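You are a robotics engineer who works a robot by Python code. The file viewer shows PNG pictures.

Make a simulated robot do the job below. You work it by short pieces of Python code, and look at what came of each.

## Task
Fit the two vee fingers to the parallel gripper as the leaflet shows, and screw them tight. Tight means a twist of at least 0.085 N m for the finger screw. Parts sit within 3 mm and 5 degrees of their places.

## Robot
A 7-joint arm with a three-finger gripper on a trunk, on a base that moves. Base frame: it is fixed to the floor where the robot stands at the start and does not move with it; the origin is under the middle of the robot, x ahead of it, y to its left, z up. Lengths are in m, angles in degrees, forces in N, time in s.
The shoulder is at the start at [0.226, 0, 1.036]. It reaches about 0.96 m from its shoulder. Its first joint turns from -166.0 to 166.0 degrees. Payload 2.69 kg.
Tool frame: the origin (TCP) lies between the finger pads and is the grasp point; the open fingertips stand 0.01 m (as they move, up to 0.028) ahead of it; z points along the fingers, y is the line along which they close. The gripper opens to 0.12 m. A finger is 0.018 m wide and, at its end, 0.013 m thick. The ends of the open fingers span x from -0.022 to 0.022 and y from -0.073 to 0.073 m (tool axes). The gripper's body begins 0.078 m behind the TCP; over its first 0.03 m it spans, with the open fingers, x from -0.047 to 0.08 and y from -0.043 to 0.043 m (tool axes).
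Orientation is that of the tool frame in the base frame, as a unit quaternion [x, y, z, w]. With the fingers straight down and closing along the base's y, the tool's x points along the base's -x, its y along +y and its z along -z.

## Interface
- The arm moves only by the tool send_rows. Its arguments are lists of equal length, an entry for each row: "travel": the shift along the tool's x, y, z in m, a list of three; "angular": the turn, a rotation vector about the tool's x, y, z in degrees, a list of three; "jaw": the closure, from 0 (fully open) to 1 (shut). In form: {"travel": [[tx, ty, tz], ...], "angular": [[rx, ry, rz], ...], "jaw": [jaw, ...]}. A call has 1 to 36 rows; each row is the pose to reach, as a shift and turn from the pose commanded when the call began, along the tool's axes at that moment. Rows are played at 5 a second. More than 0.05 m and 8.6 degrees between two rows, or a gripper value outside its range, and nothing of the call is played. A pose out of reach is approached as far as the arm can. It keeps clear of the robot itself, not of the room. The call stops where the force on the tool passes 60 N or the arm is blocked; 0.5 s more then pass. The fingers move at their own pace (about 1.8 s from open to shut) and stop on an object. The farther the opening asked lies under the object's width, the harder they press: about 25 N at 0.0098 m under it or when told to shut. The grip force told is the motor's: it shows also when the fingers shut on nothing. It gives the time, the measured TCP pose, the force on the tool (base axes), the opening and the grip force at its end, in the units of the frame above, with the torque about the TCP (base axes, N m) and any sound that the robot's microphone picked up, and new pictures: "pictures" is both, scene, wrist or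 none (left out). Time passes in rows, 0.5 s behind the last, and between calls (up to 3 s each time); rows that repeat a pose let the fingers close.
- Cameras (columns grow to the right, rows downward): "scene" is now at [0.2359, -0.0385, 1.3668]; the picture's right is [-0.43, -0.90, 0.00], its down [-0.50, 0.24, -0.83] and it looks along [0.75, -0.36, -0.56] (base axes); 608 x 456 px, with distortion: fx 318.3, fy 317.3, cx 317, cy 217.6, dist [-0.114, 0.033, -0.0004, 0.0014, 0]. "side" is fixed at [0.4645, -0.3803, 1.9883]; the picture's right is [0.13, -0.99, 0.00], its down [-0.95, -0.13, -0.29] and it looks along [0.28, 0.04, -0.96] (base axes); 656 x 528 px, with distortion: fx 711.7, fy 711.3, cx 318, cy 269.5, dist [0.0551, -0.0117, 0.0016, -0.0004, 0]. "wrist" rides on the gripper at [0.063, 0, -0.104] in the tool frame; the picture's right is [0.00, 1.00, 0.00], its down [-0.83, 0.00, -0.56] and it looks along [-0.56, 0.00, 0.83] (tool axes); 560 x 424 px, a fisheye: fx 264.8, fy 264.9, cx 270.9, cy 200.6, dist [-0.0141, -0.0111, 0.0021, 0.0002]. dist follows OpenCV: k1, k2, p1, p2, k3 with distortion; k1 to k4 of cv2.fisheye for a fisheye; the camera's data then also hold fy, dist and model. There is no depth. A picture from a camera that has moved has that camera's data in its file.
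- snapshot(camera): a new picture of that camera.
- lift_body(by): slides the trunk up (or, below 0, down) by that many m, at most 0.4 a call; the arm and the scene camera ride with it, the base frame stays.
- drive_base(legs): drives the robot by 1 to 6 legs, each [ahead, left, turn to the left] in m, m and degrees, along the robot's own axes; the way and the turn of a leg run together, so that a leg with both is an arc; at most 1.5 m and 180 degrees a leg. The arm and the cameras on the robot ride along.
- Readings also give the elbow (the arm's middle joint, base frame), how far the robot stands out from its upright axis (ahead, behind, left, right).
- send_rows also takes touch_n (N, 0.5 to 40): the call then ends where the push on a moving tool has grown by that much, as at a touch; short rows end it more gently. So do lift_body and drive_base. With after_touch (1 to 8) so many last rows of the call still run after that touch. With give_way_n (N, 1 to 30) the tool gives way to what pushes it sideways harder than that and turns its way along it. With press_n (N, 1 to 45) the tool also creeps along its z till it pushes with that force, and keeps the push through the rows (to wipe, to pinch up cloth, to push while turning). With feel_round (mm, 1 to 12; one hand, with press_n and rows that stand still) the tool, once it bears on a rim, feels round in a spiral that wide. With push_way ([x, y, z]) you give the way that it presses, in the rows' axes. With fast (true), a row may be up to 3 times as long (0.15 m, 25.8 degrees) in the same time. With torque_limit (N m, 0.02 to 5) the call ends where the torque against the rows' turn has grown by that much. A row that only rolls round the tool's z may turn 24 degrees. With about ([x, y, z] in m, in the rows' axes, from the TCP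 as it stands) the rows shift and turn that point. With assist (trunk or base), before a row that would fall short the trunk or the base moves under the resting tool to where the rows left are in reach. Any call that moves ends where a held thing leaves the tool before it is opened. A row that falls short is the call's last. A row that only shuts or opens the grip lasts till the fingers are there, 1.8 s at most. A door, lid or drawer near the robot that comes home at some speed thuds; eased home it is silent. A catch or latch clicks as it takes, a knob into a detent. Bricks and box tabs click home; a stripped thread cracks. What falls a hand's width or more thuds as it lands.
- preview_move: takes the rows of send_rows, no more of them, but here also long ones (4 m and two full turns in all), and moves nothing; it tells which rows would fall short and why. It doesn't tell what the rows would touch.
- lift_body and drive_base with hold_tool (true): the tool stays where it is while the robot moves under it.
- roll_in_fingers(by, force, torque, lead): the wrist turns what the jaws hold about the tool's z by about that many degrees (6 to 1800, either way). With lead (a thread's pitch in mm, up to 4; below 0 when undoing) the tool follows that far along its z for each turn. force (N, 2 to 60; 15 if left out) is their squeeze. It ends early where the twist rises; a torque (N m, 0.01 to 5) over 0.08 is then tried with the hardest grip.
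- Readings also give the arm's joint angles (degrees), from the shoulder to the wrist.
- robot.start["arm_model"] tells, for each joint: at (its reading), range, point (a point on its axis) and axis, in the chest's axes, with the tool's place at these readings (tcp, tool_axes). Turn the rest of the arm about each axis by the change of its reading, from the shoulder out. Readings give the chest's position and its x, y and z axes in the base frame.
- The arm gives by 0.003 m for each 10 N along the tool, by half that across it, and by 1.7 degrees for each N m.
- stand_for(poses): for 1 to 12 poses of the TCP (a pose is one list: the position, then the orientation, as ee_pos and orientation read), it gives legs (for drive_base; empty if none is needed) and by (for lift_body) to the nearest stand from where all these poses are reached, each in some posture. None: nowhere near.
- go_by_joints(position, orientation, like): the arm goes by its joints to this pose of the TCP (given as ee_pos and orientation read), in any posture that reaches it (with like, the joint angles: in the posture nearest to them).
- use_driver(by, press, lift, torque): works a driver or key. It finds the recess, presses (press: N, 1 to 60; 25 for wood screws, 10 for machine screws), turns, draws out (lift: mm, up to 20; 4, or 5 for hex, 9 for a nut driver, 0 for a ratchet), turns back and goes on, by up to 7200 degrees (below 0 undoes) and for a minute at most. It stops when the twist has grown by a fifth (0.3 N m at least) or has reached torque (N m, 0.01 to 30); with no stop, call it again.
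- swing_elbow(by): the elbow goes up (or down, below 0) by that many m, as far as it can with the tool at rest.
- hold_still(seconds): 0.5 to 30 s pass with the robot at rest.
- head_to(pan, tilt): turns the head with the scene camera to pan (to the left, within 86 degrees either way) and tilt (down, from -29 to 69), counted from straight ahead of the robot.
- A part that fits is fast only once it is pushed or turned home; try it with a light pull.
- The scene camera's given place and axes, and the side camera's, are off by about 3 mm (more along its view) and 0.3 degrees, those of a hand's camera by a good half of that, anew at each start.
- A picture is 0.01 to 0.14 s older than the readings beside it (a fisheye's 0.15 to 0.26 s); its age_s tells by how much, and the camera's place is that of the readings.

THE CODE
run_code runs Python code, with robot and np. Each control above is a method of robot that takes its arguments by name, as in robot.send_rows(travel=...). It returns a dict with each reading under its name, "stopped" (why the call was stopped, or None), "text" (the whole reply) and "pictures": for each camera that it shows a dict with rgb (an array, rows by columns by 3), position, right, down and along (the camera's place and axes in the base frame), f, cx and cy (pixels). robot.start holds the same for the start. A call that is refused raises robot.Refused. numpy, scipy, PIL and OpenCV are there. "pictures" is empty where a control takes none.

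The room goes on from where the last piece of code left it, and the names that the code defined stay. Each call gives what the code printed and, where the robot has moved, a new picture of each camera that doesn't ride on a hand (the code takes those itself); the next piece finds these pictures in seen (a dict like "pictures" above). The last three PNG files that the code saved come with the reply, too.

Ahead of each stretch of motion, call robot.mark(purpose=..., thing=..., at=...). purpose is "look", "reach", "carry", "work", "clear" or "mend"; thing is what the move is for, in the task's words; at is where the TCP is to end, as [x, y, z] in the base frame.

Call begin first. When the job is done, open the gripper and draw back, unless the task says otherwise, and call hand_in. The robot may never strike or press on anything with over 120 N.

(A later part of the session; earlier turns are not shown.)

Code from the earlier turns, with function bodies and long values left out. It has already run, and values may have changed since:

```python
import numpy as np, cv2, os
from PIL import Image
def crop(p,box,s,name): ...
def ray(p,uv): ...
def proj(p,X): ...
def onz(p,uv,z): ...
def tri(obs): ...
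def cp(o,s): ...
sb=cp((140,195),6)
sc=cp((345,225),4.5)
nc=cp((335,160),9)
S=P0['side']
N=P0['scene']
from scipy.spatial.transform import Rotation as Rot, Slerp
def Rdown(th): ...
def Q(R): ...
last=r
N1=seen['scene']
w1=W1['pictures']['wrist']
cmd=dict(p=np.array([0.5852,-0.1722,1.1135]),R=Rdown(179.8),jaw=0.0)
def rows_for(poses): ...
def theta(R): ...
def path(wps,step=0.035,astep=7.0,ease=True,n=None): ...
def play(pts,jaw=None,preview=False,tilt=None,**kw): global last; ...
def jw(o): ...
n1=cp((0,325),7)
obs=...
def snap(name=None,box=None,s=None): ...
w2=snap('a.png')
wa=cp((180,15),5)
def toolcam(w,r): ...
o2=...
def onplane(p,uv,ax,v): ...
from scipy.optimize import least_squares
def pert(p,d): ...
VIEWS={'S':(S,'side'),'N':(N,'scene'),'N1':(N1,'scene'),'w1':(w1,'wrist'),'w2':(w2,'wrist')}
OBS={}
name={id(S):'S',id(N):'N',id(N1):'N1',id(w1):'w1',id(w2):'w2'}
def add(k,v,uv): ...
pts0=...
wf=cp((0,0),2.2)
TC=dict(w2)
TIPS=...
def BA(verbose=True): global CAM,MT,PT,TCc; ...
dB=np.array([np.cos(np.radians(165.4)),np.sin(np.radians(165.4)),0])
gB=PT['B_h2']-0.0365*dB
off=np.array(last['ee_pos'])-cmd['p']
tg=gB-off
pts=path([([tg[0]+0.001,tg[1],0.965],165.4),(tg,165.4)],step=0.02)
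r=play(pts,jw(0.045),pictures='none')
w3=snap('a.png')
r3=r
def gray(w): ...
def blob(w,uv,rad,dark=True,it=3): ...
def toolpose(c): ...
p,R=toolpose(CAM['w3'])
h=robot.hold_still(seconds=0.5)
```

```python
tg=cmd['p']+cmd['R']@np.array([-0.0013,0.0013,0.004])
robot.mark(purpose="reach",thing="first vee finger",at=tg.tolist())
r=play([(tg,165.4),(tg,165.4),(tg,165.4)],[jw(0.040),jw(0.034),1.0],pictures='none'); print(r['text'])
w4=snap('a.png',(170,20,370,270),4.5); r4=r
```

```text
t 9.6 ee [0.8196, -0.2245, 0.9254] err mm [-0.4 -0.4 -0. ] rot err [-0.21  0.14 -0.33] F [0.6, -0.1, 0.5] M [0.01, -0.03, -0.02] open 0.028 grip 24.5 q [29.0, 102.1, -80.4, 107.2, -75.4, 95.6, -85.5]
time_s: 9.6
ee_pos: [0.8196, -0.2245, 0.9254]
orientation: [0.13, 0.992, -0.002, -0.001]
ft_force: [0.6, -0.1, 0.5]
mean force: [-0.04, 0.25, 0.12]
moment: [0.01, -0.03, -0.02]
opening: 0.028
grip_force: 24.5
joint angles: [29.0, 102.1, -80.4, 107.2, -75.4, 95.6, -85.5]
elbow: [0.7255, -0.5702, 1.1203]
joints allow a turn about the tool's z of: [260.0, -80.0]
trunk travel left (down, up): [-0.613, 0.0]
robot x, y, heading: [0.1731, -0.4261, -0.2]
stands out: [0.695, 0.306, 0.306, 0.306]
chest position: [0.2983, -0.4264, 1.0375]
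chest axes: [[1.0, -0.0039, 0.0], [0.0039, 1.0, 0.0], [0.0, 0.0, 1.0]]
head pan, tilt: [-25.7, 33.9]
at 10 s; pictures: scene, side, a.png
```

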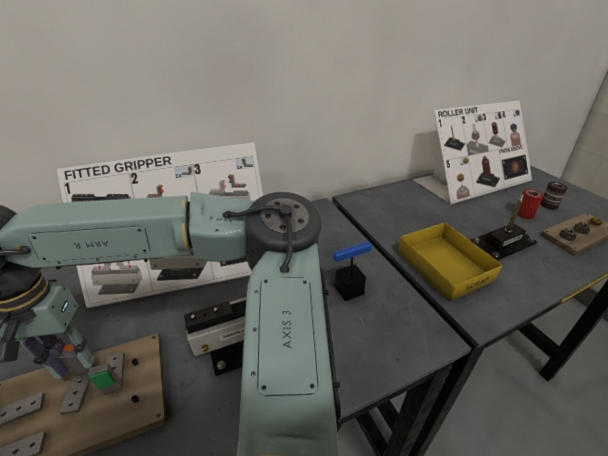

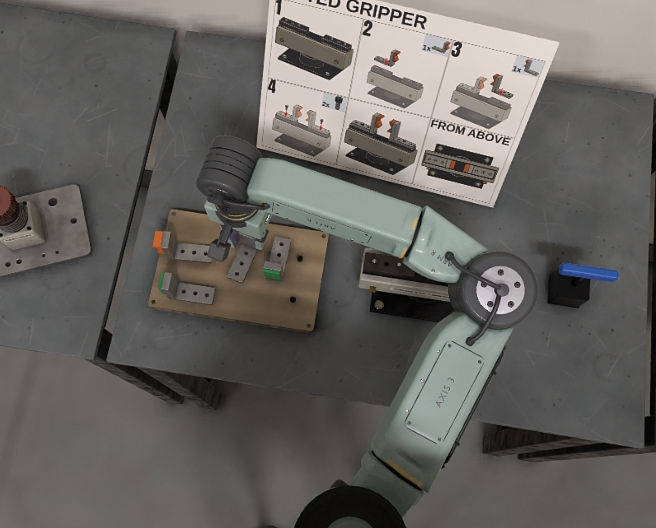

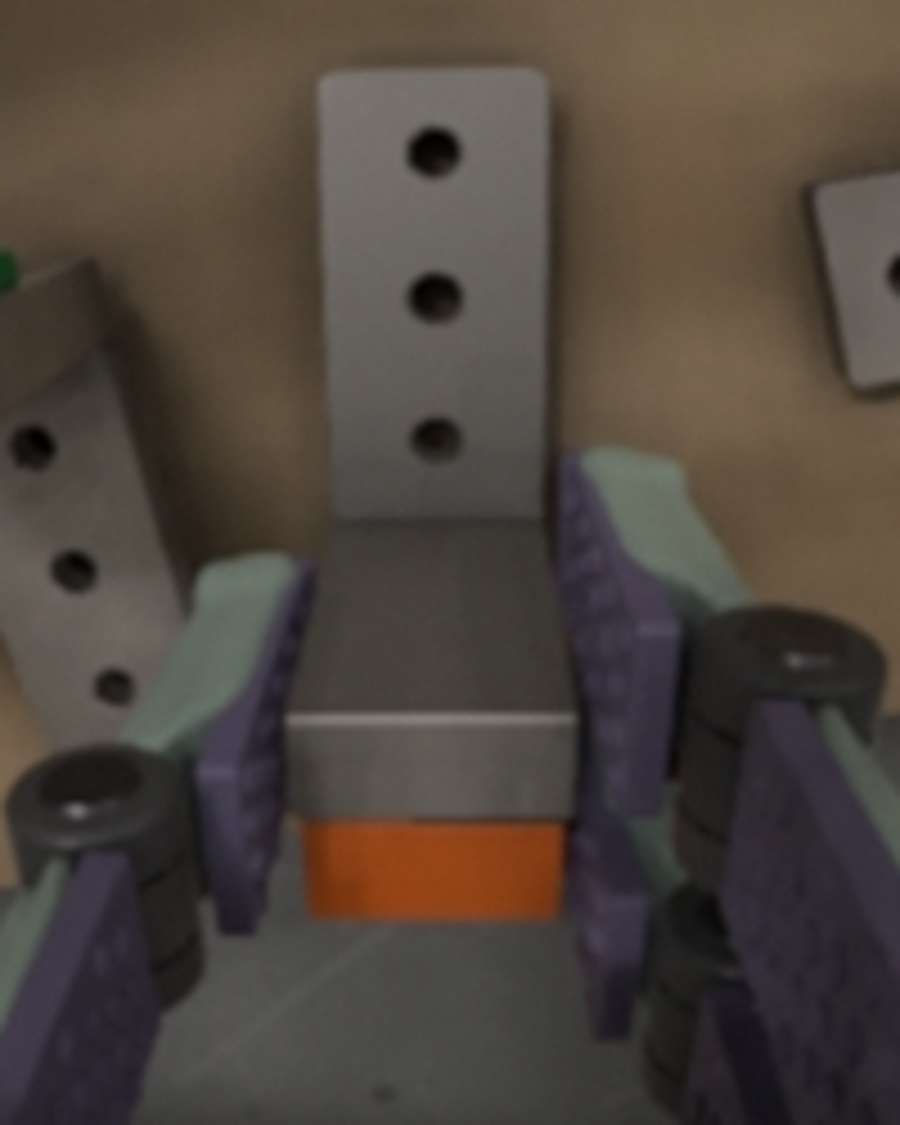

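```python
robot.mark(purpose="carry",thing="first vee finger",at=[0.812,-0.480,1.035])
p0=cmd['p'].copy()
pts=path([(p0+[0,0,0.03],165.4),(p0+[0,-0.008,0.10],158),([0.817,-0.34,1.05],118),([0.812,-0.480,1.035],88.6)],step=0.03,astep=6.5)
print(len(pts))
r=play(pts+[pts[-1]],pictures='none')
w5=snap('a.png'); r5=r
crop(w5,(190,20,390,250),5,'b.png')
```

```text
16
t 13.3 ee [0.8128, -0.4816, 1.0327] err mm [ 0.8 -1.6 -2.3] rot err [ 0.    0.   -0.06] F [-0.4, 0.7, -0.9] M [0.0, 0.04, -0.03] open 0.028 grip 24.5 q [67.4, 112.1, -69.2, 108.5, -61.9, 101.2, -40.8]
at 13 s; pictures: scene, side, a.png, b.png
```

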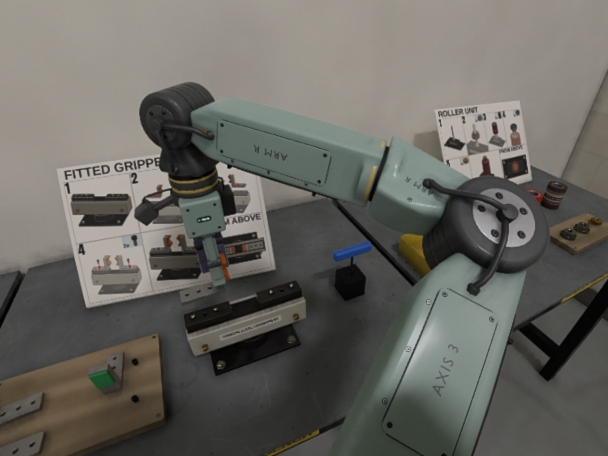

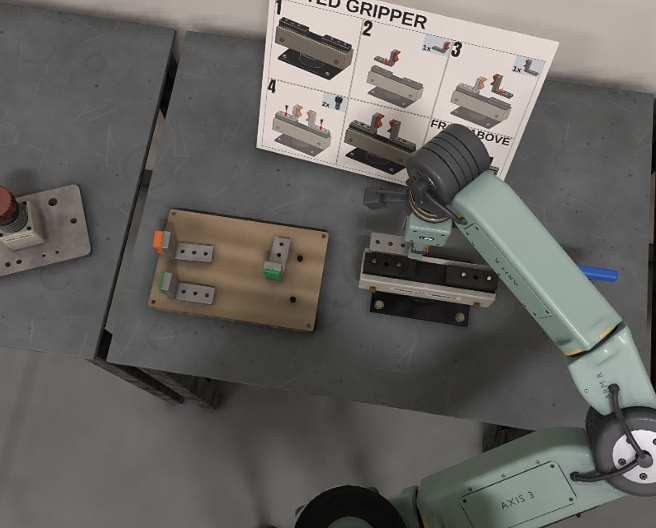

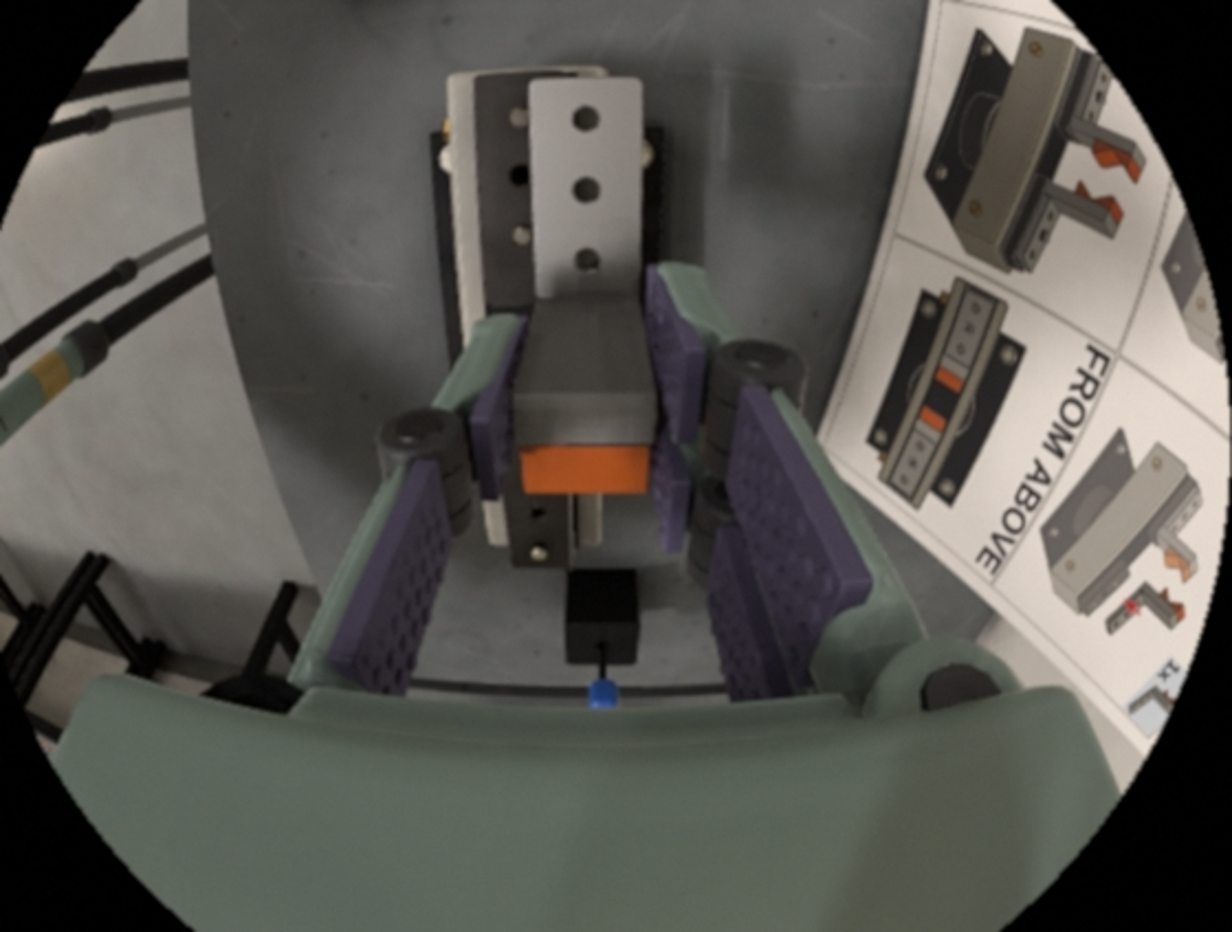

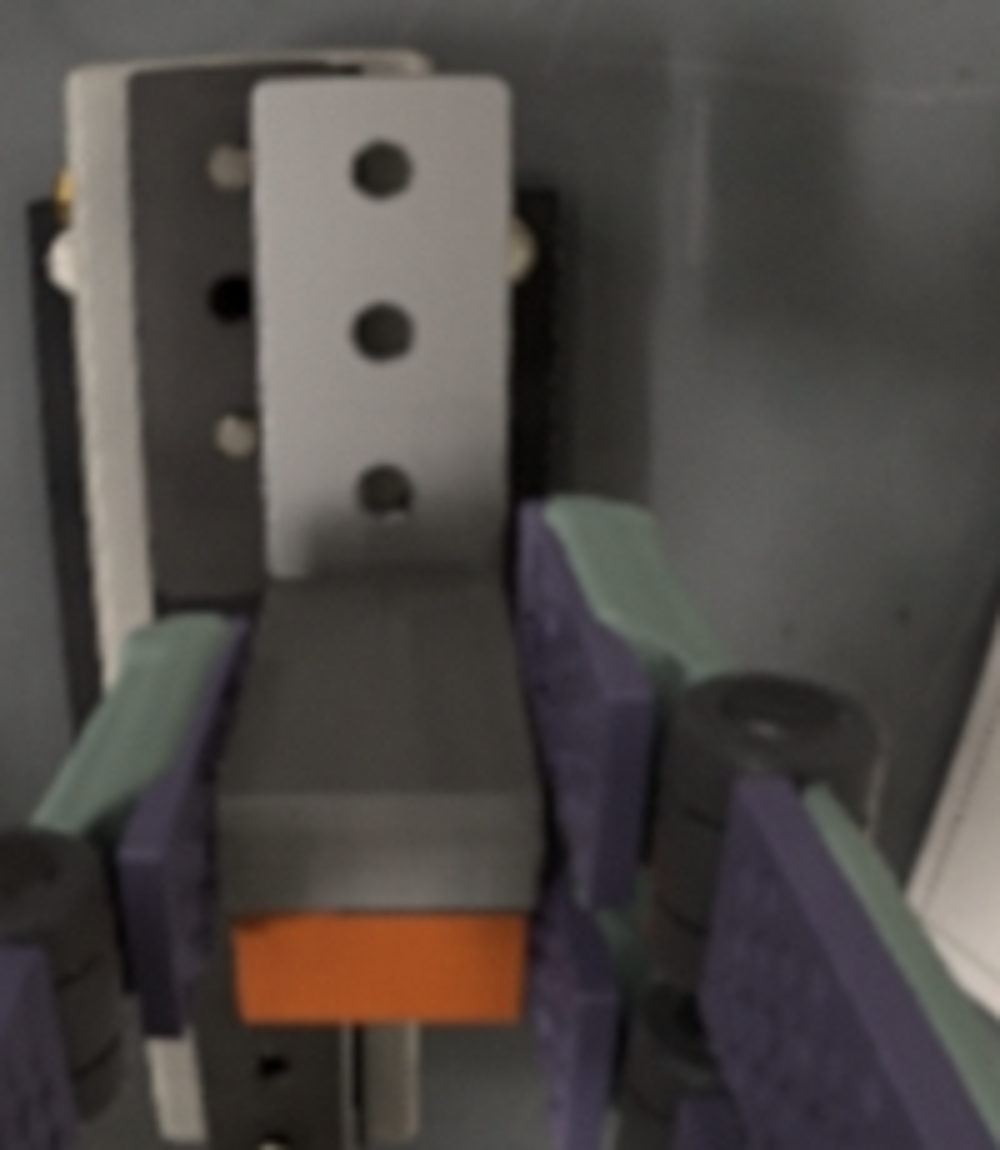

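```python
from scipy.ndimage import map_coordinates
N2=seen['scene']; S2=seen['side']
def edges(w,uv,r0,dark=True,sect=(0,360),span=2.5,n=48):
    g=gray(w); out=[]
    for a in np.radians(np.linspace(sect[0],sect[1],n,endpoint=False)):
        rr=np.arange(max(r0-span,0.2),r0+span,0.1); d=np.array([np.cos(a),np.sin(a)])
        pr=map_coordinates(g,[uv[1]+rr*d[1],uv[0]+rr*d[0]],order=3)
        gr=np.gradient(pr)*(1 if dark else -1); gr=np.clip(gr,0,None)**3
        if gr.sum()>0: out.append(uv+d*(rr*gr).sum()/gr.sum())
    return np.array(out)
def circ(P):
    f=lambda x: np.hypot(*(P[:,:2]-x[:2]).T)-x[2]
    c=P[:,:2].mean(0); r0=np.hypot(*(P[:,:2]-c).T).mean()
    s=least_squares(f,[*c,r0],loss='soft_l1',f_scale=r0*0.03,x_scale=r0); return s.x,np.std(s.fun)
def fitc(w,cam,uv,r0,z,dark=True,sect=(0,360),span=2.5):
    uv=np.array(uv,float)
    for _ in range(3):
        E=edges(w,uv,r0,dark,sect,span); X=onz(cam,E,z); c,sd=circ(X); uv=proj(cam,[c[0],c[1],z]); r0=np.hypot(*(E-uv).T).mean()
    return uv,np.array([c[0],c[1],z]),2*c[2],sd
w5b=cp((190,20),5)
held={}
for k,uv in dict(h3=(381,170),h2=(382,332),h1=(384,491)).items():
    o=fitc(w5,TCc,w5b(*uv),5.8,0.0503); held[k]=o; print(k,o)
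w4a=cp((170,20),4.5)
for k,uv in dict(h3=(434,152),h2=(435,297),h1=(436,440)).items(): print('w4',k,fitc(w4,TCc,w4a(*uv),5.8,0.0503))
c5=pert(w5,MT['wrist']); jl={}
for k,uv,z,dk in [('pin1',(230,167),0.955,False),('holeL',(232,298),0.951,True),('pin2',(236,434),0.955,False)]:
    o=fitc(w5,c5,w5b(*uv),4.4,z,dk,sect=(50,310),span=2); jl[k]=o; print(k,o,PT[k])
crop(N2,(170,255,315,380),8,'a.png'); crop(S2,(350,215,510,335),7,'b.png'); crop(w5,(205,215,305,335),8,'c.png')
```

```text
h3 (array([265.8468,  53.5928]), array([ 0.0558, -0.0007,  0.0503]), np.float64(0.006624525334064026), np.float64(5.1809674736234006e-05))
h2 (array([266.0886,  86.0372]), array([ 0.0367, -0.0005,  0.0503]), np.float64(0.00688479816076512), np.float64(5.681330922976073e-05))
h1 (array([266.3818, 117.5919]), array([ 0.0174, -0.0003,  0.0503]), np.float64(0.006426088062568912), np.float64(0.0001659315822969621))
w4 h3 (array([265.991 ,  53.4739]), array([ 0.0559, -0.0006,  0.0503]), np.float64(0.006343099584838989), np.float64(5.5559717465155254e-05))
w4 h2 (array([266.341 ,  85.8776]), array([ 0.0367, -0.0004,  0.0503]), np.float64(0.006587346307547477), np.float64(6.775776815998195e-05))
w4 h1 (array([266.6534, 117.4229]), array([ 0.0175, -0.0001,  0.0503]), np.float64(0.006297405069145741), np.float64(0.00010321220321607022))
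pin1 (array([235.6351,  52.9277]), array([ 0.7935, -0.4258,  0.955 ]), np.float64(0.005560033547214669), np.float64(0.0001499791649258472)) [ 0.791  -0.4256  0.9546]
holeL (array([236.2049,  79.3644]), array([ 0.7925, -0.4446,  0.951 ]), np.float64(0.006714828699074704), np.float64(0.00016531963435908992)) [ 0.7897 -0.4452  0.9508]
pin2 (array([236.8418, 106.8091]), array([ 0.7924, -0.4635,  0.955 ]), np.float64(0.005276068815430506), np.float64(0.00016155908243778856)) [ 0.7897 -0.4639  0.955 ]
at 13 s; pictures: a.png, b.png, c.png
```

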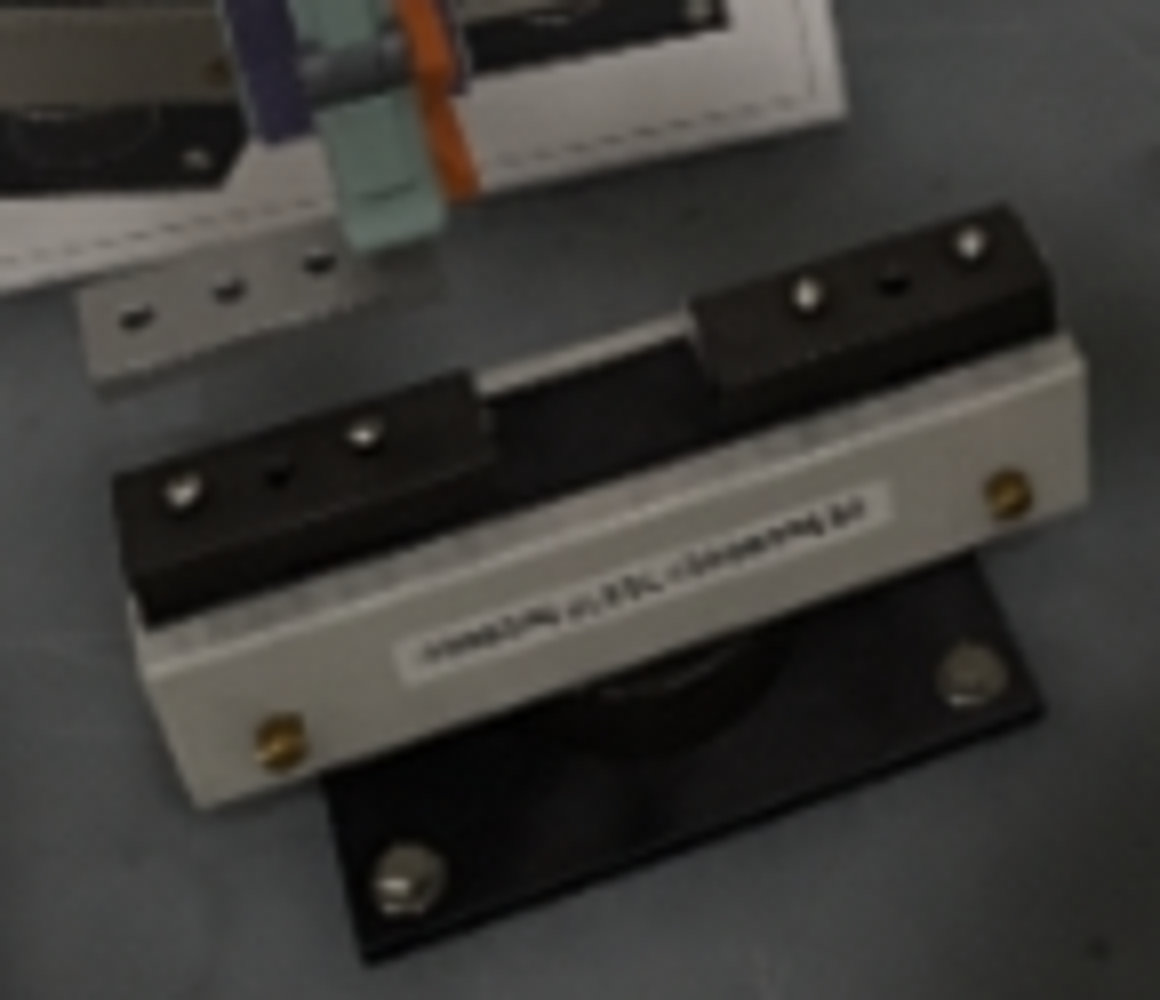

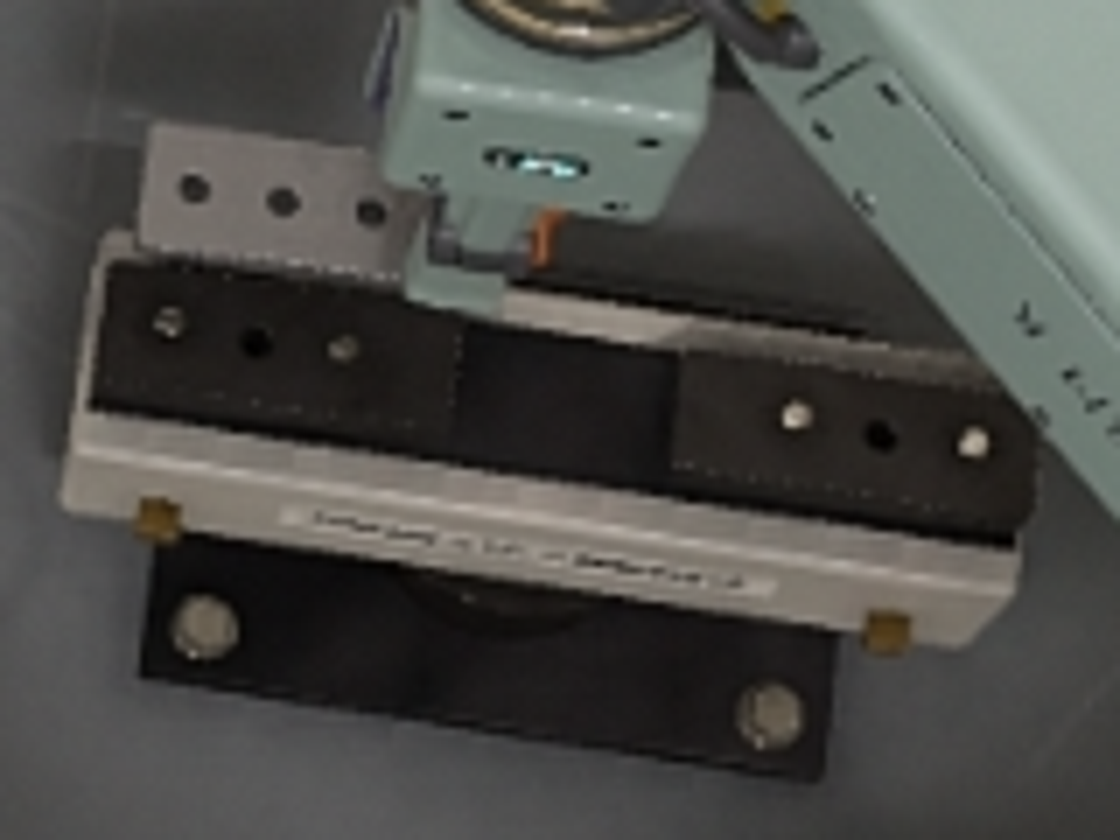

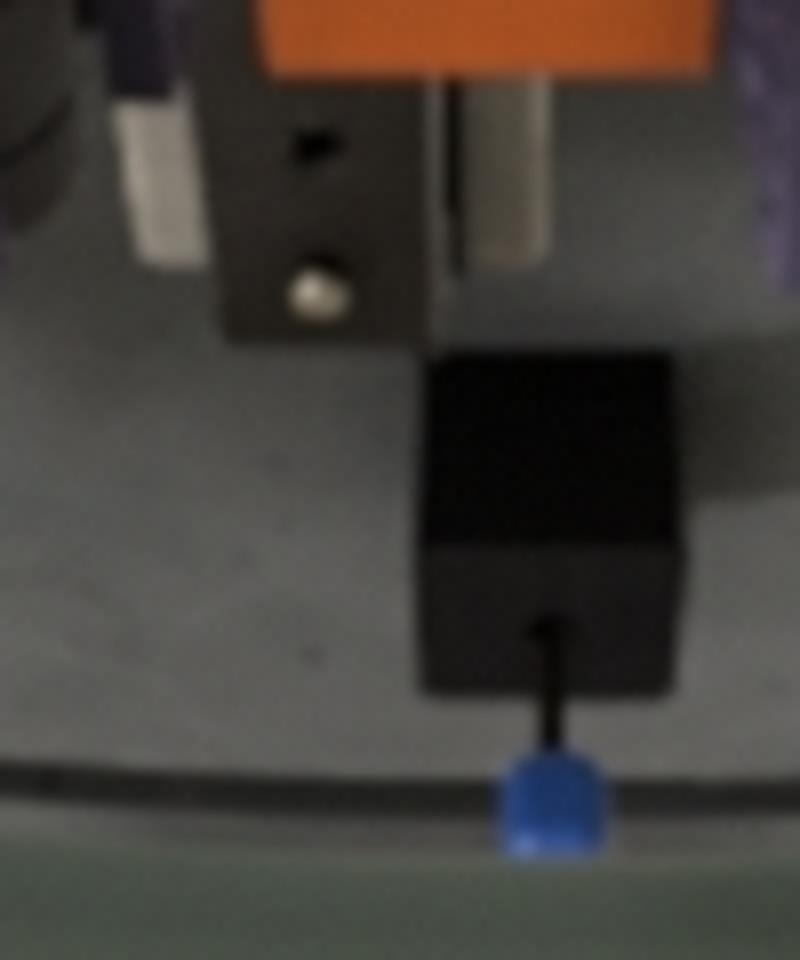

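```python
n2=cp((170,255),8); s2=cp((350,215),7); w5c=cp((205,215),8)
print(N2['position'],N1['position'],N2['along'],N1['along'])
VIEWS['w5']=(w5,'wrist')
for k in jl: add(k,'w5',jl[k][0])
add('holeR','w5',w5c(315,146)); add('pin4','w5',w5c(320,295)); add('keyhole','w5',w5c(548,628))
for k,uv in dict(pin1=(183,490),holeL=(278,472),pin2=(365,433),pin3=(807,294),holeR=(893,284),pin4=(970,243),boltL=(408,877),boltR=(972,674)).items(): add(k,'N1',n2(*uv))
for k,uv in dict(pin1=(168,321),holeL=(256,342),pin2=(343,347),pin3=(795,414),holeR=(880,436),pin4=(973,441)).items(): print(k,OBS[k]['S'],s2(*uv)); add(k,'S',(OBS[k]['S']+s2(*uv))/2)
for k,a_,b_ in [('h3',(136,320),(194,189)),('h2',(229,292),(283,201)),('h1',(319,264),(371,212))]:
    add('H5'+k,'N1',n2(*a_));add('H5'+k,'S',s2(*b_));add('H5'+k,'w5',held[k][0])
BA()
p,R=toolpose(CAM['w5']); print(p,theta(R),R[:,2])
for k in ['H5h1','H5h2','H5h3','pin2','holeL','pin1']: print(k,R.T@(PT[k]-p))
```

```text
[ 0.4083 -0.4662  1.3668] [ 0.4082 -0.4662  1.3667] [ 0.7467 -0.3632 -0.5573] [ 0.7466 -0.3631 -0.5574]
pin1 [373.7222 260.3889] [373.5714 260.4286]
holeL [386.1667 263.5   ] [386.1429 263.4286]
pin2 [398.6111 264.1667] [398.5714 264.1429]
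pin3 [463.2778 273.9444] [463.1429 273.7143]
holeR [475.2778 276.8333] [475.2857 276.8571]
pin4 [488.6111 277.7222] [488.5714 277.5714]
cost 21.70977533966391 tips [ 0.7393 -0.0261]
{'side': array([ 1.774 ,  0.5919, -1.136 , -0.1696,  0.1118, -0.0214]), 'scene': array([ 1.9126, -1.1574, -5.577 , -0.0754, -0.004 ,  0.0002]), 'wrist': array([ 1.5705,  1.3753,  5.4375, -0.0003,  0.4004, -0.0643])}
{'N': array([-0.04,  0.03,  0.02, -0.03, -0.01,  0.02]), 'N1': array([ 0.11, -0.08, -0.09,  0.01,  0.  , -0.02]), 'w1': array([ 0.17, -0.13,  0.39,  0.02,  0.06,  0.03]), 'w2': array([ 0.25, -0.07,  0.25,  0.02,  0.09, -0.06]), 'w3': array([-0.24,  0.39, -0.2 , -0.03, -0.06,  0.02]), 'w5': array([-0.3 ,  0.08, -0.14, -0.03, -0.01, -0.03])}
cam in tool [ 0.0599  0.001  -0.1014]
B_h1 [ 0.8026 -0.2201  0.8741] [('S', [0.0, 0.1]), ('N', [0.0, 0.1]), ('N1', [0.0, 0.0]), ('w1', [-0.1, 0.1]), ('w2', [0.1, -0.2]), ('w3', [-0.0, 0.1])]
B_h2 [ 0.7843 -0.2154  0.8737] [('S', [0.1, -0.2]), ('N', [-0.0, 0.1]), ('N1', [0.1, -0.1]), ('w1', [0.1, 0.0]), ('w2', [0.1, -0.2]), ('w3', [-0.1, -0.0])]
B_h3 [ 0.766  -0.2107  0.8734] [('S', [0.2, 0.2]), ('N', [-0.0, -0.0]), ('N1', [0.2, 0.1]), ('w1', [0.2, 0.4]), ('w2', [0.1, 0.1]), ('w3', [-0.1, -0.1])]
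trayNR [ 0.6973 -0.3376  0.8655] [('S', [0.1, -0.1]), ('N', [0.0, -0.1]), ('N1', [0.1, 0.1]), ('w1', [0.4, 0.1]), ('w2', [-0.2, 0.4]), ('w3', [0.0, -0.4])]
trayFR [ 0.8513 -0.3417  0.8656] [('S', [0.1, 0.3]), ('N', [-0.1, -0.5]), ('N1', [0.2, 0.1]), ('w1', [-0.0, 0.3]), ('w2', [0.1, -0.2]), ('w3', [0.1, 0.1])]
A3 [ 0.7934 -0.1536  0.8733] [('S', [-0.2, -0.1]), ('N1', [-0.1, 0.1]), ('w1', [0.1, 0.2]), ('w2', [-0.1, 0.1]), ('w3', [-0.1, -0.0])]
A2 [ 0.7928 -0.1345  0.8732] [('S', [0.0, 0.0]), ('N1', [-0.0, -0.1]), ('w1', [0.1, -0.0]), ('w2', [0.0, -0.0]), ('w3', [-0.0, -0.0])]
A1 [ 0.7922 -0.1153  0.8733] [('S', [-0.1, -0.1]), ('N1', [-0.1, -0.0]), ('w1', [-0.2, -0.2]), ('w2', [-0.1, -0.0]), ('w3', [0.0, 0.0])]
Bo_l [ 0.8336 -0.2417  0.928 ] [('w1', [0.0, -0.5]), ('w2', [-0.1, 0.2]), ('S', [-0.1, 0.4]), ('N1', [-0.1, -0.0]), ('w3', [0.1, 0.1])]
Bo_r [ 0.8404 -0.2163  0.9277] [('w1', [-0.5, -0.5]), ('w2', [0.0, -0.1]), ('S', [-0.3, -0.3]), ('N1', [-0.0, -0.0]), ('w3', [0.0, 0.1])]
pin1 [ 0.7927 -0.4265  0.9513] [('S', [0.2, 0.0]), ('N', [0.1, 0.2]), ('w5', [-0.0, -0.1]), ('N1', [-0.1, -0.1])]
holeL [ 0.7918 -0.4457  0.948 ] [('S', [-0.0, -0.2]), ('N', [-0.1, 0.0]), ('w5', [-0.1, 0.0]), ('N1', [0.1, 0.1])]
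pin2 [ 0.7917 -0.4648  0.9517] [('S', [0.2, 0.0]), ('N', [-0.2, 0.1]), ('w5', [-0.1, -0.1]), ('N1', [0.1, -0.1])]
pin3 [ 0.7893 -0.5627  0.9517] [('S', [-0.1, 0.0]), ('N', [-0.2, -0.2]), ('N1', [0.2, 0.0])]
holeR [ 0.7886 -0.5821  0.947 ] [('S', [0.0, -0.0]), ('N', [-0.3, 0.2]), ('w5', [-0.1, 0.0]), ('N1', [0.0, -0.1])]
pin4 [ 0.7882 -0.6009  0.9523] [('S', [-0.0, 0.1]), ('N', [0.1, -0.2]), ('w5', [0.0, -0.1]), ('N1', [0.1, -0.2])]
boltL [ 0.7494 -0.4463  0.8574] [('S', [-0.0, 0.0]), ('N', [0.2, -0.0]), ('w3', [0.0, 0.0]), ('w2', [0.0, 0.0]), ('N1', [-0.1, -0.0])]
boltR [ 0.7469 -0.5789  0.8559] [('S', [0.0, -0.1]), ('N', [0.2, 0.0]), ('N1', [-0.1, 0.1])]
keyhole [ 0.8149 -0.7466  0.8958] [('S', [-0.2, 0.0]), ('N', [0.2, 0.2]), ('w5', [0.2, 0.2])]
H5h3 [ 0.813  -0.427   0.9818] [('N1', [-0.1, 0.0]), ('S', [0.0, -0.0]), ('w5', [-0.0, 0.0])]
H5h2 [ 0.8128 -0.446   0.9819] [('N1', [-0.1, 0.1]), ('S', [-0.1, -0.0]), ('w5', [0.0, 0.1])]
H5h1 [ 0.8126 -0.4649  0.9823] [('N1', [-0.1, 0.1]), ('S', [0.0, 0.1]), ('w5', [0.0, 0.0])]
[ 0.8127 -0.4822  1.0314] 88.6924874358028 [-0.0026  0.0003 -1.    ]
H5h1 [ 0.0173 -0.0003  0.0492]
H5h2 [ 0.0362 -0.0005  0.0496]
H5h3 [ 0.0552 -0.0008  0.0496]
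pin2 [ 0.017  -0.0212  0.0798]
holeL [ 0.0361 -0.0215  0.0836]
pin1 [ 0.0552 -0.021   0.0802]
at 13 s; pictures: none, as the robot has not moved
```

```python
ee=np.array(last['ee_pos']); e5=ee-cmd['p']
tg=ee+np.array([-0.0215,0.0003,-0.0165])-0.3*e5
robot.mark(purpose="carry",thing="first vee finger",at=tg.tolist())
p0=cmd['p'].copy()
pts=[(p0+(tg-p0)*np.array([a,a,b]),88.6-0.85*a) for a,b in [(0.25,0.15),(0.6,0.45),(0.87,0.78),(0.97,0.95),(1,1)]]
r=play(pts,pictures='none')
w6=snap('a.png',(215,25,315,150),9); r6=r
crop(robot.snapshot(camera='scene')['pictures']['scene'],(170,255,315,380),8,'b.png')
```

```text
t 14.7 ee [0.7893, -0.4821, 1.0149] err mm [-1.8 -1.3 -2. ] rot err [-0.08 -0.08 -0.02] F [-0.4, 0.0, -1.0] M [0.01, 0.02, 0.01] open 0.028 grip 24.6 q [70.5, 110.9, -68.8, 114.3, -62.0, 99.4, -37.8]
at 15 s; pictures: scene, side, a.png, b.png
```

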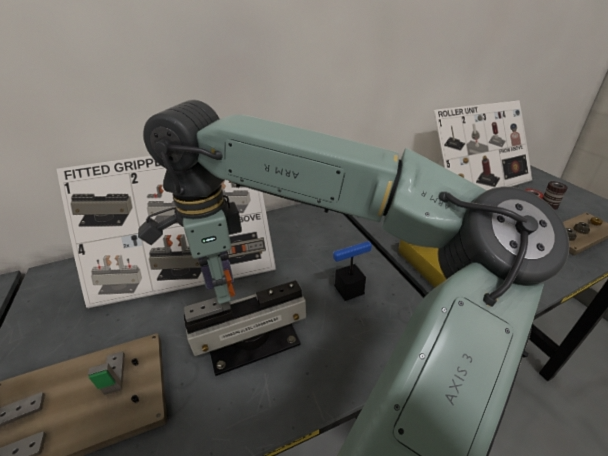

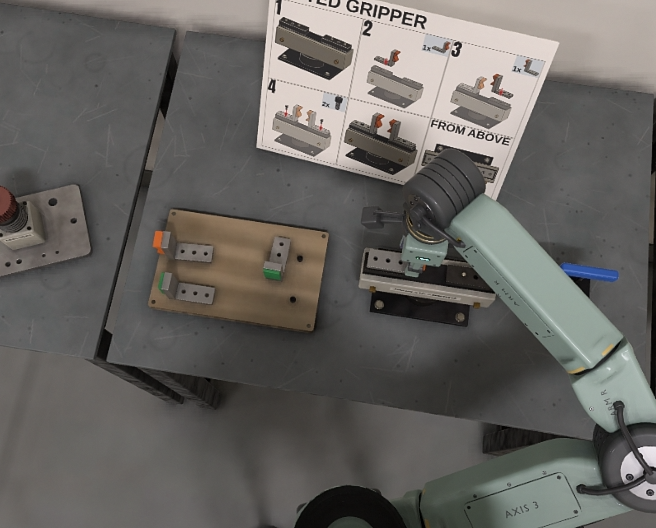

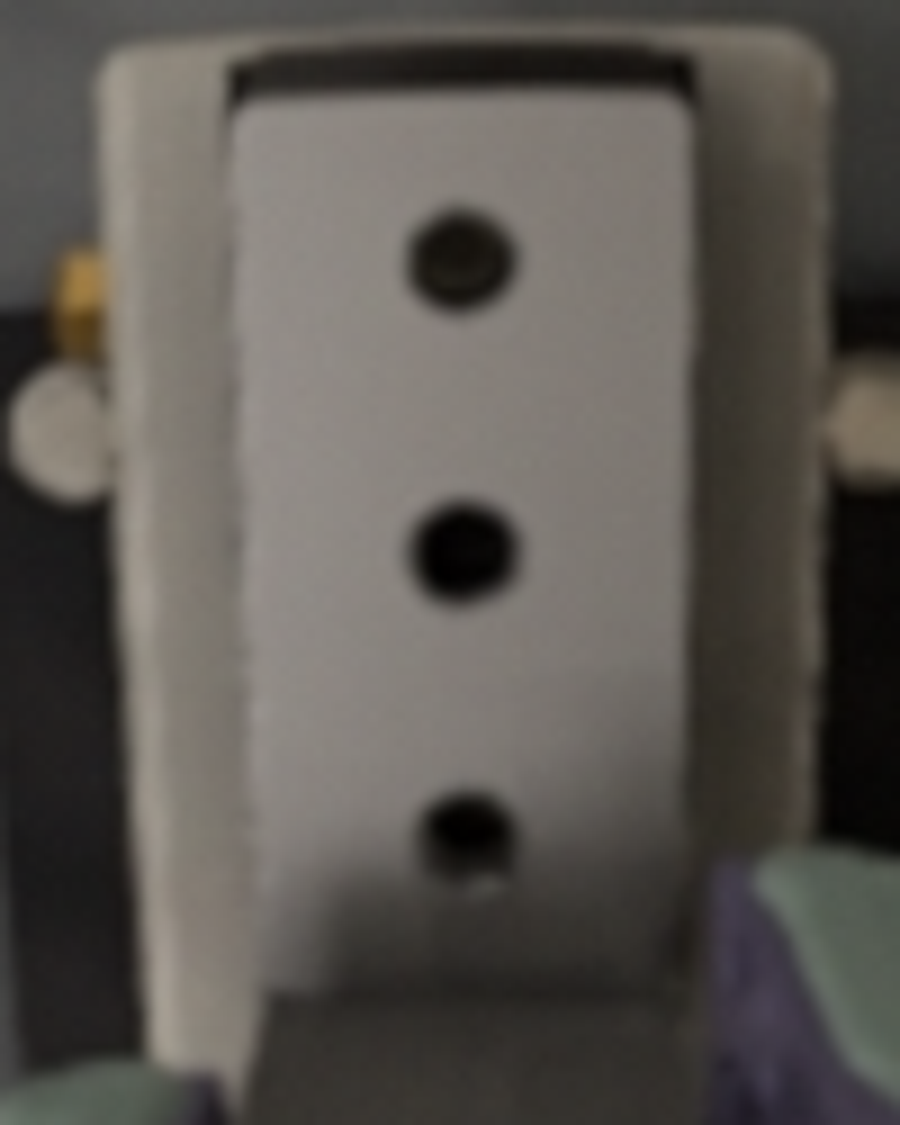

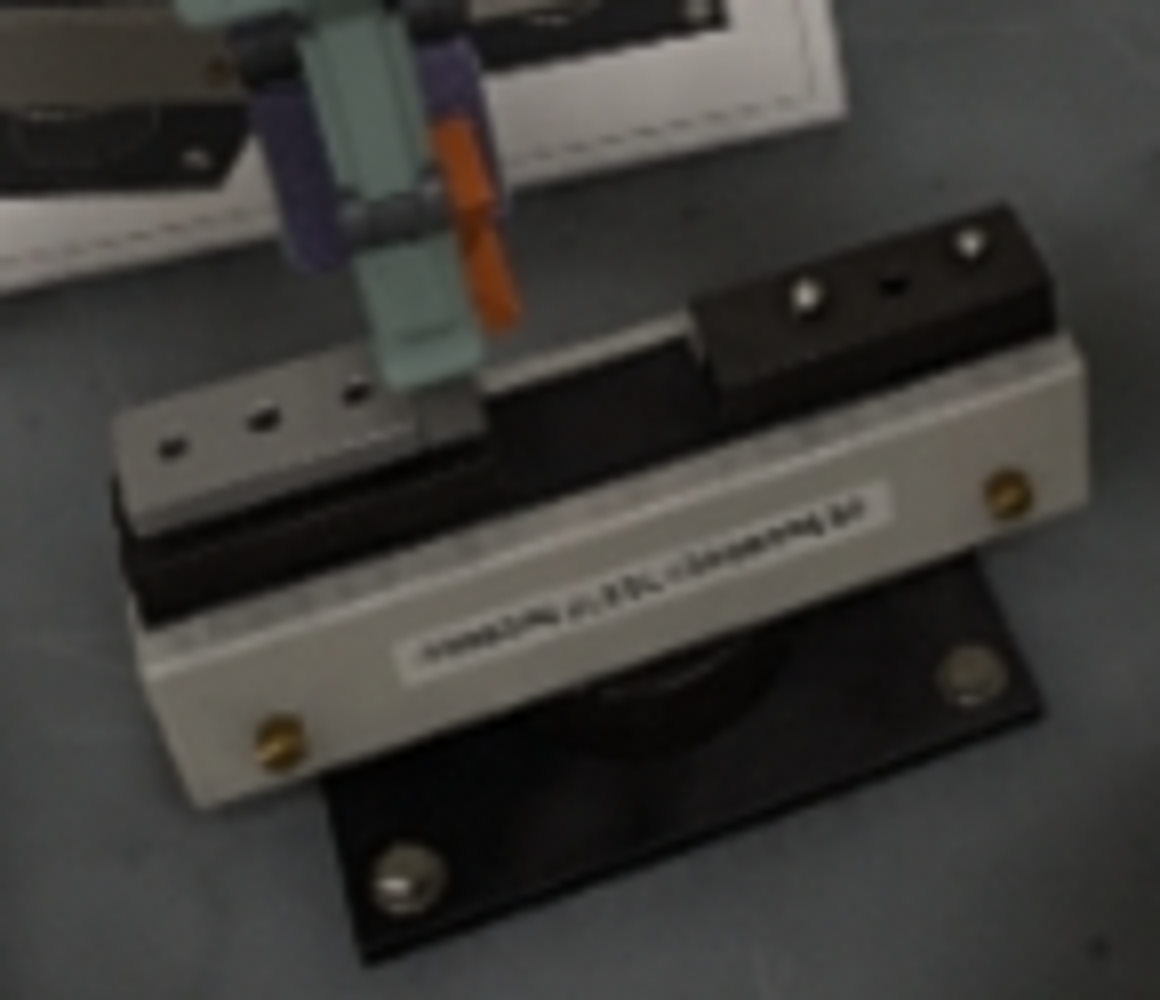

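```python
def enh(w,box,s,name,lo=0,hi=110,gam=0.8):
    a=w['rgb'][box[1]:box[3],box[0]:box[2]].astype(float); a=np.clip((a-lo)/(hi-lo),0,1)**gam*255
    im=Image.fromarray(a.astype(np.uint8)).resize((int(a.shape[1]*s),int(a.shape[0]*s)),Image.BICUBIC)
    if name: im.save(name)
    return im
def avg(n=6,cam='wrist'):
    ws=[robot.snapshot(camera=cam)['pictures'][cam] for _ in range(n)]
    w=dict(ws[-1]); w['rgb']=np.mean([x['rgb'].astype(float) for x in ws],0).round().astype(np.uint8); w['same']=np.abs(ws[0]['rgb'].astype(int)-ws[-1]['rgb']).mean(); return w
w6a=avg(4); print(w6a['same'])
from PIL import ImageDraw
def overlay(w,box,s,name,marks,**kw):
    im=enh(w,box,s,None,**kw); d=ImageDraw.Draw(im)
    for uv,col in marks:
        uv=np.array(uv).reshape(-1,2)
        for u in uv:
            x=(u[0]-box[0]+.5)*s-.5;y=(u[1]-box[1]+.5)*s-.5; d.ellipse([x-2,y-2,x+2,y+2],fill=col)
    im.save(name)
def ring(c,r,n=16): a=np.linspace(0,2*np.pi,n,endpoint=False); return np.array(c)+r*np.c_[np.cos(a),np.sin(a),0*a]
c6=pert(w6,MT['wrist'])
overlay(w6a,(236,26,298,128),11,'a.png',[(proj(c6,ring(PT[k],0.0027)),'red') for k in ['pin1','holeL','pin2']],hi=80)
enh(w6a,(205,215,305,335),8,'b.png',hi=160)
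enh(w6a,(236,26,298,128),11,'c.png',hi=60)
```

```text
3.918994272237197
at 15 s; pictures: a.png, b.png, c.png
```

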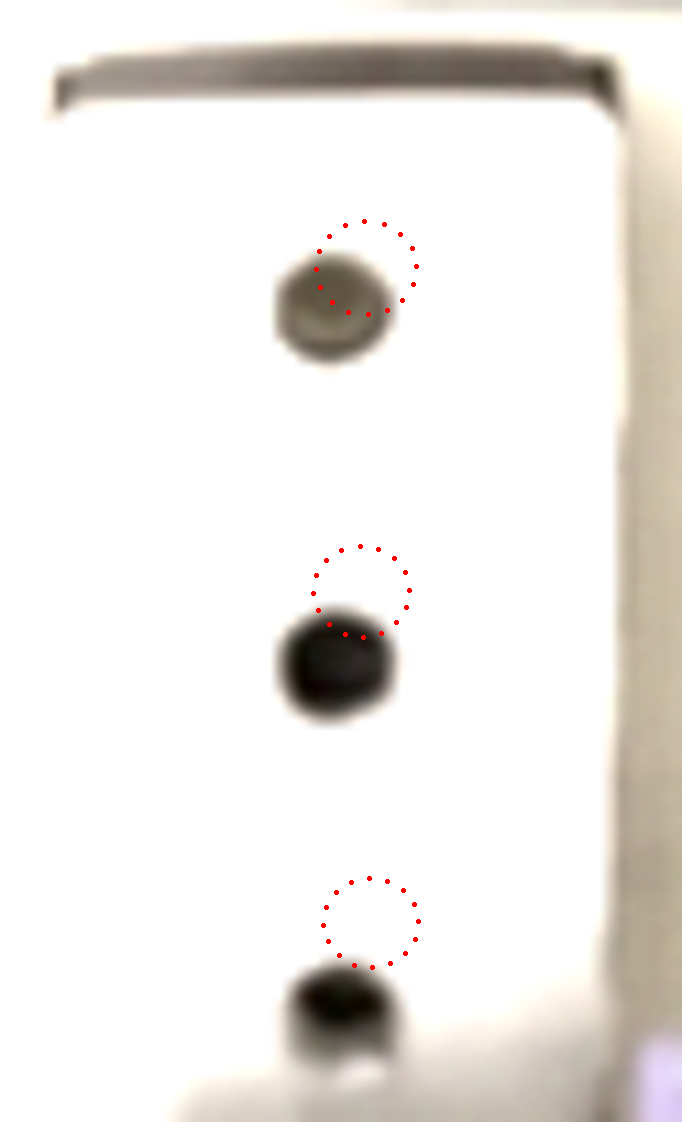

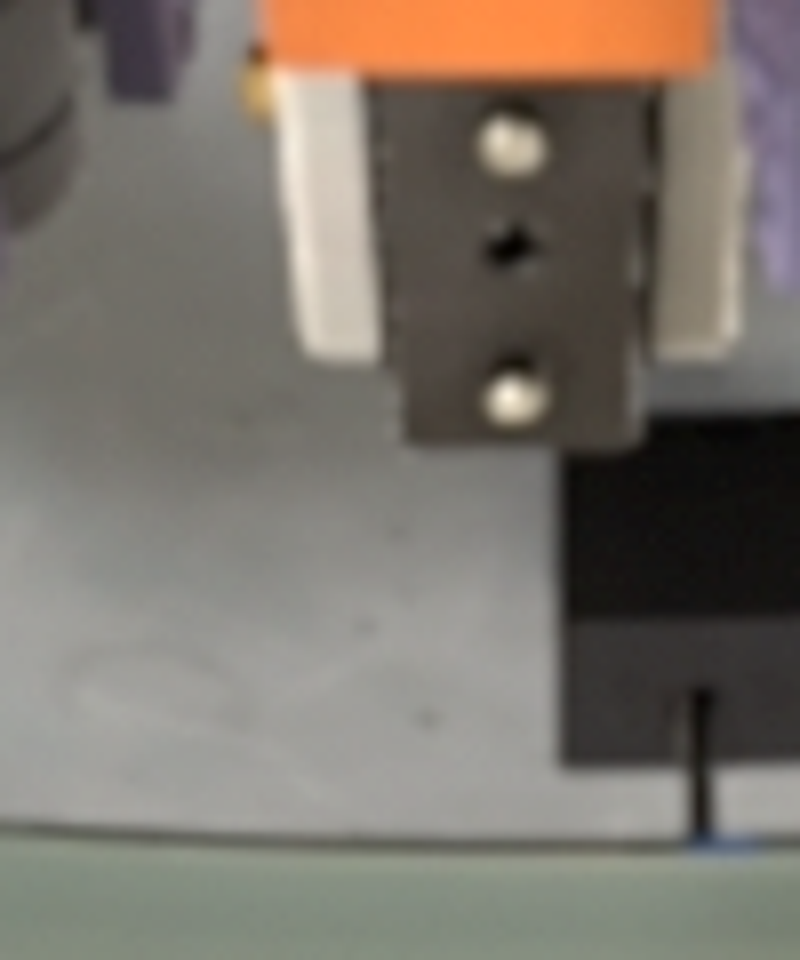

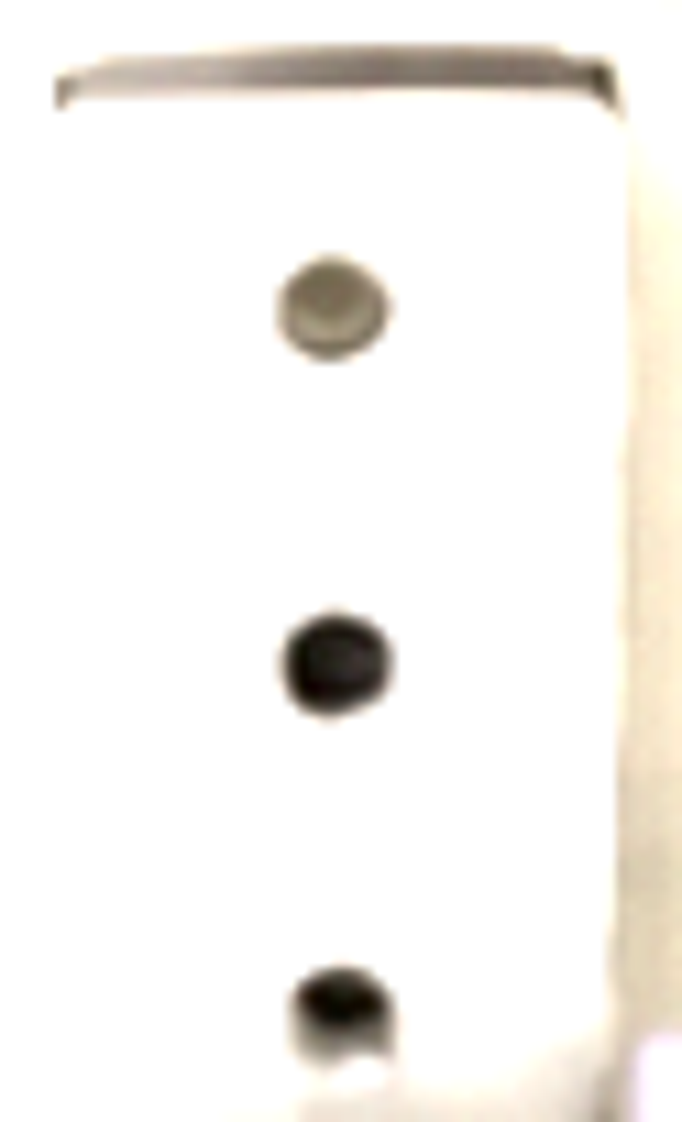

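```python
def static_mask():
    m=np.zeros((424,560),np.uint8); cv2.circle(m,(271,200),262,255,-1)
    m[288:,:]=0
    cv2.fillPoly(m,[np.array([[228,25],[305,25],[305,110],[340,112],[375,150],[425,290],[120,310],[165,185],[205,135],[228,130]])],0)
    return m
def track(wa_,wb_,ca,cb,z=0.9,mask=None,n=150):
    ga=cv2.cvtColor(wa_['rgb'],cv2.COLOR_RGB2GRAY); gb=cv2.cvtColor(wb_['rgb'],cv2.COLOR_RGB2GRAY)
    gb=np.clip(gb.astype(float)*ga.mean()/gb.mean(),0,255).astype(np.uint8)
    f=cv2.goodFeaturesToTrack(ga,n,0.02,7,mask=mask if mask is not None else static_mask(),blockSize=5).reshape(-1,2)
    d=ray(ca,f); t=np.clip((z-ca['position'][2])/d[:,2],0,0.3); t[t<=0]=0.3
    g0=proj(cb,ca['position']+d*t[:,None]).astype(np.float32)
    kw=dict(winSize=(11,11),maxLevel=1,flags=cv2.OPTFLOW_USE_INITIAL_FLOW,criteria=(3,50,0.001))
    g,st,er=cv2.calcOpticalFlowPyrLK(ga,gb,f.astype(np.float32),g0.copy(),**kw)
    f2,st2,_=cv2.calcOpticalFlowPyrLK(gb,ga,g,f.astype(np.float32).copy(),**kw)
    ok=(st.ravel()>0)&(st2.ravel()>0)&(np.hypot(*(f2-f).T)<0.3)&(er.ravel()<10)
    return f[ok],g[ok]
f,g=track(w5,w6a,CAM['w5'],c6); print(len(f))
known={'pin3':w5c(513,147),'holeR':w5c(511,246),'pin4':w5c(516,398),'keyhole':w5c(699,697)}
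def relpose(ca,cb0,f,g,known,sig=(3,3,3,.4,.4,.4)):
    da=ray(ca,f)
    def res(x):
        c=pert(cb0,x); db=ray(c,g); b=c['position']-ca['position']
        nrm=np.cross(b,da); nrm/=np.linalg.norm(nrm,axis=1)[:,None]
        out=[(nrm*db).sum(1)*265/0.25,x/np.array(sig)]
        for X,uv in known: out.append((proj(c,X)-uv)/0.25)
        return np.concatenate(out)
    s=least_squares(res,np.zeros(6),loss='cauchy',f_scale=1.5); J=s.jac
    print('x',s.x,'sd',np.sqrt(np.diag(np.linalg.inv(J.T@J))),'median epi',np.median(np.abs(s.fun[:len(f)]))*.25,'known res',s.fun[len(f)+6:]*.25)
    return pert(cb0,s.x)
C6=relpose(CAM['w5'],c6,f,g,[(PT[k],uv) for k,uv in known.items()])
p6,R6=toolpose(C6); print(p6,theta(R6),R6[:,2],'cmd',cmd['p'],cmd['th'],'read',last['ee_pos'])
for k in ['pin2','holeL','pin1']: print(k,R6.T@(PT[k]-p6))
overlay(w6a,(236,26,298,128),11,'a.png',[(proj(C6,ring(PT[k],0.0027)),'red') for k in ['pin1','holeL','pin2']],hi=80)
overlay(w6a,(0,0,560,424),2.2,'b.png',[(g,'red')],hi=255,gam=1)
```

```text
85
x [ 1.7066 -0.6017 -0.08    0.2346 -0.0578  0.0507] sd [0.1908 0.2993 0.2361 0.0594 0.0265 0.0431] median epi 0.12558731140704216 known res [ 0.0241 -1.0639  0.3305 -0.1033  0.0162 -0.1221 -0.5612  0.2444]
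[ 0.7913 -0.4825  1.0145] 87.63156259072316 [-0.0012  0.0013 -1.    ] cmd [ 0.7911 -0.4808  1.0169] 87.75 read [0.7893, -0.4821, 1.0149]
pin2 [ 0.0176 -0.0002  0.0628]
holeL [ 0.0367 -0.0009  0.0666]
pin1 [ 0.0559 -0.0008  0.0632]
at 15 s; pictures: a.png, b.png
```

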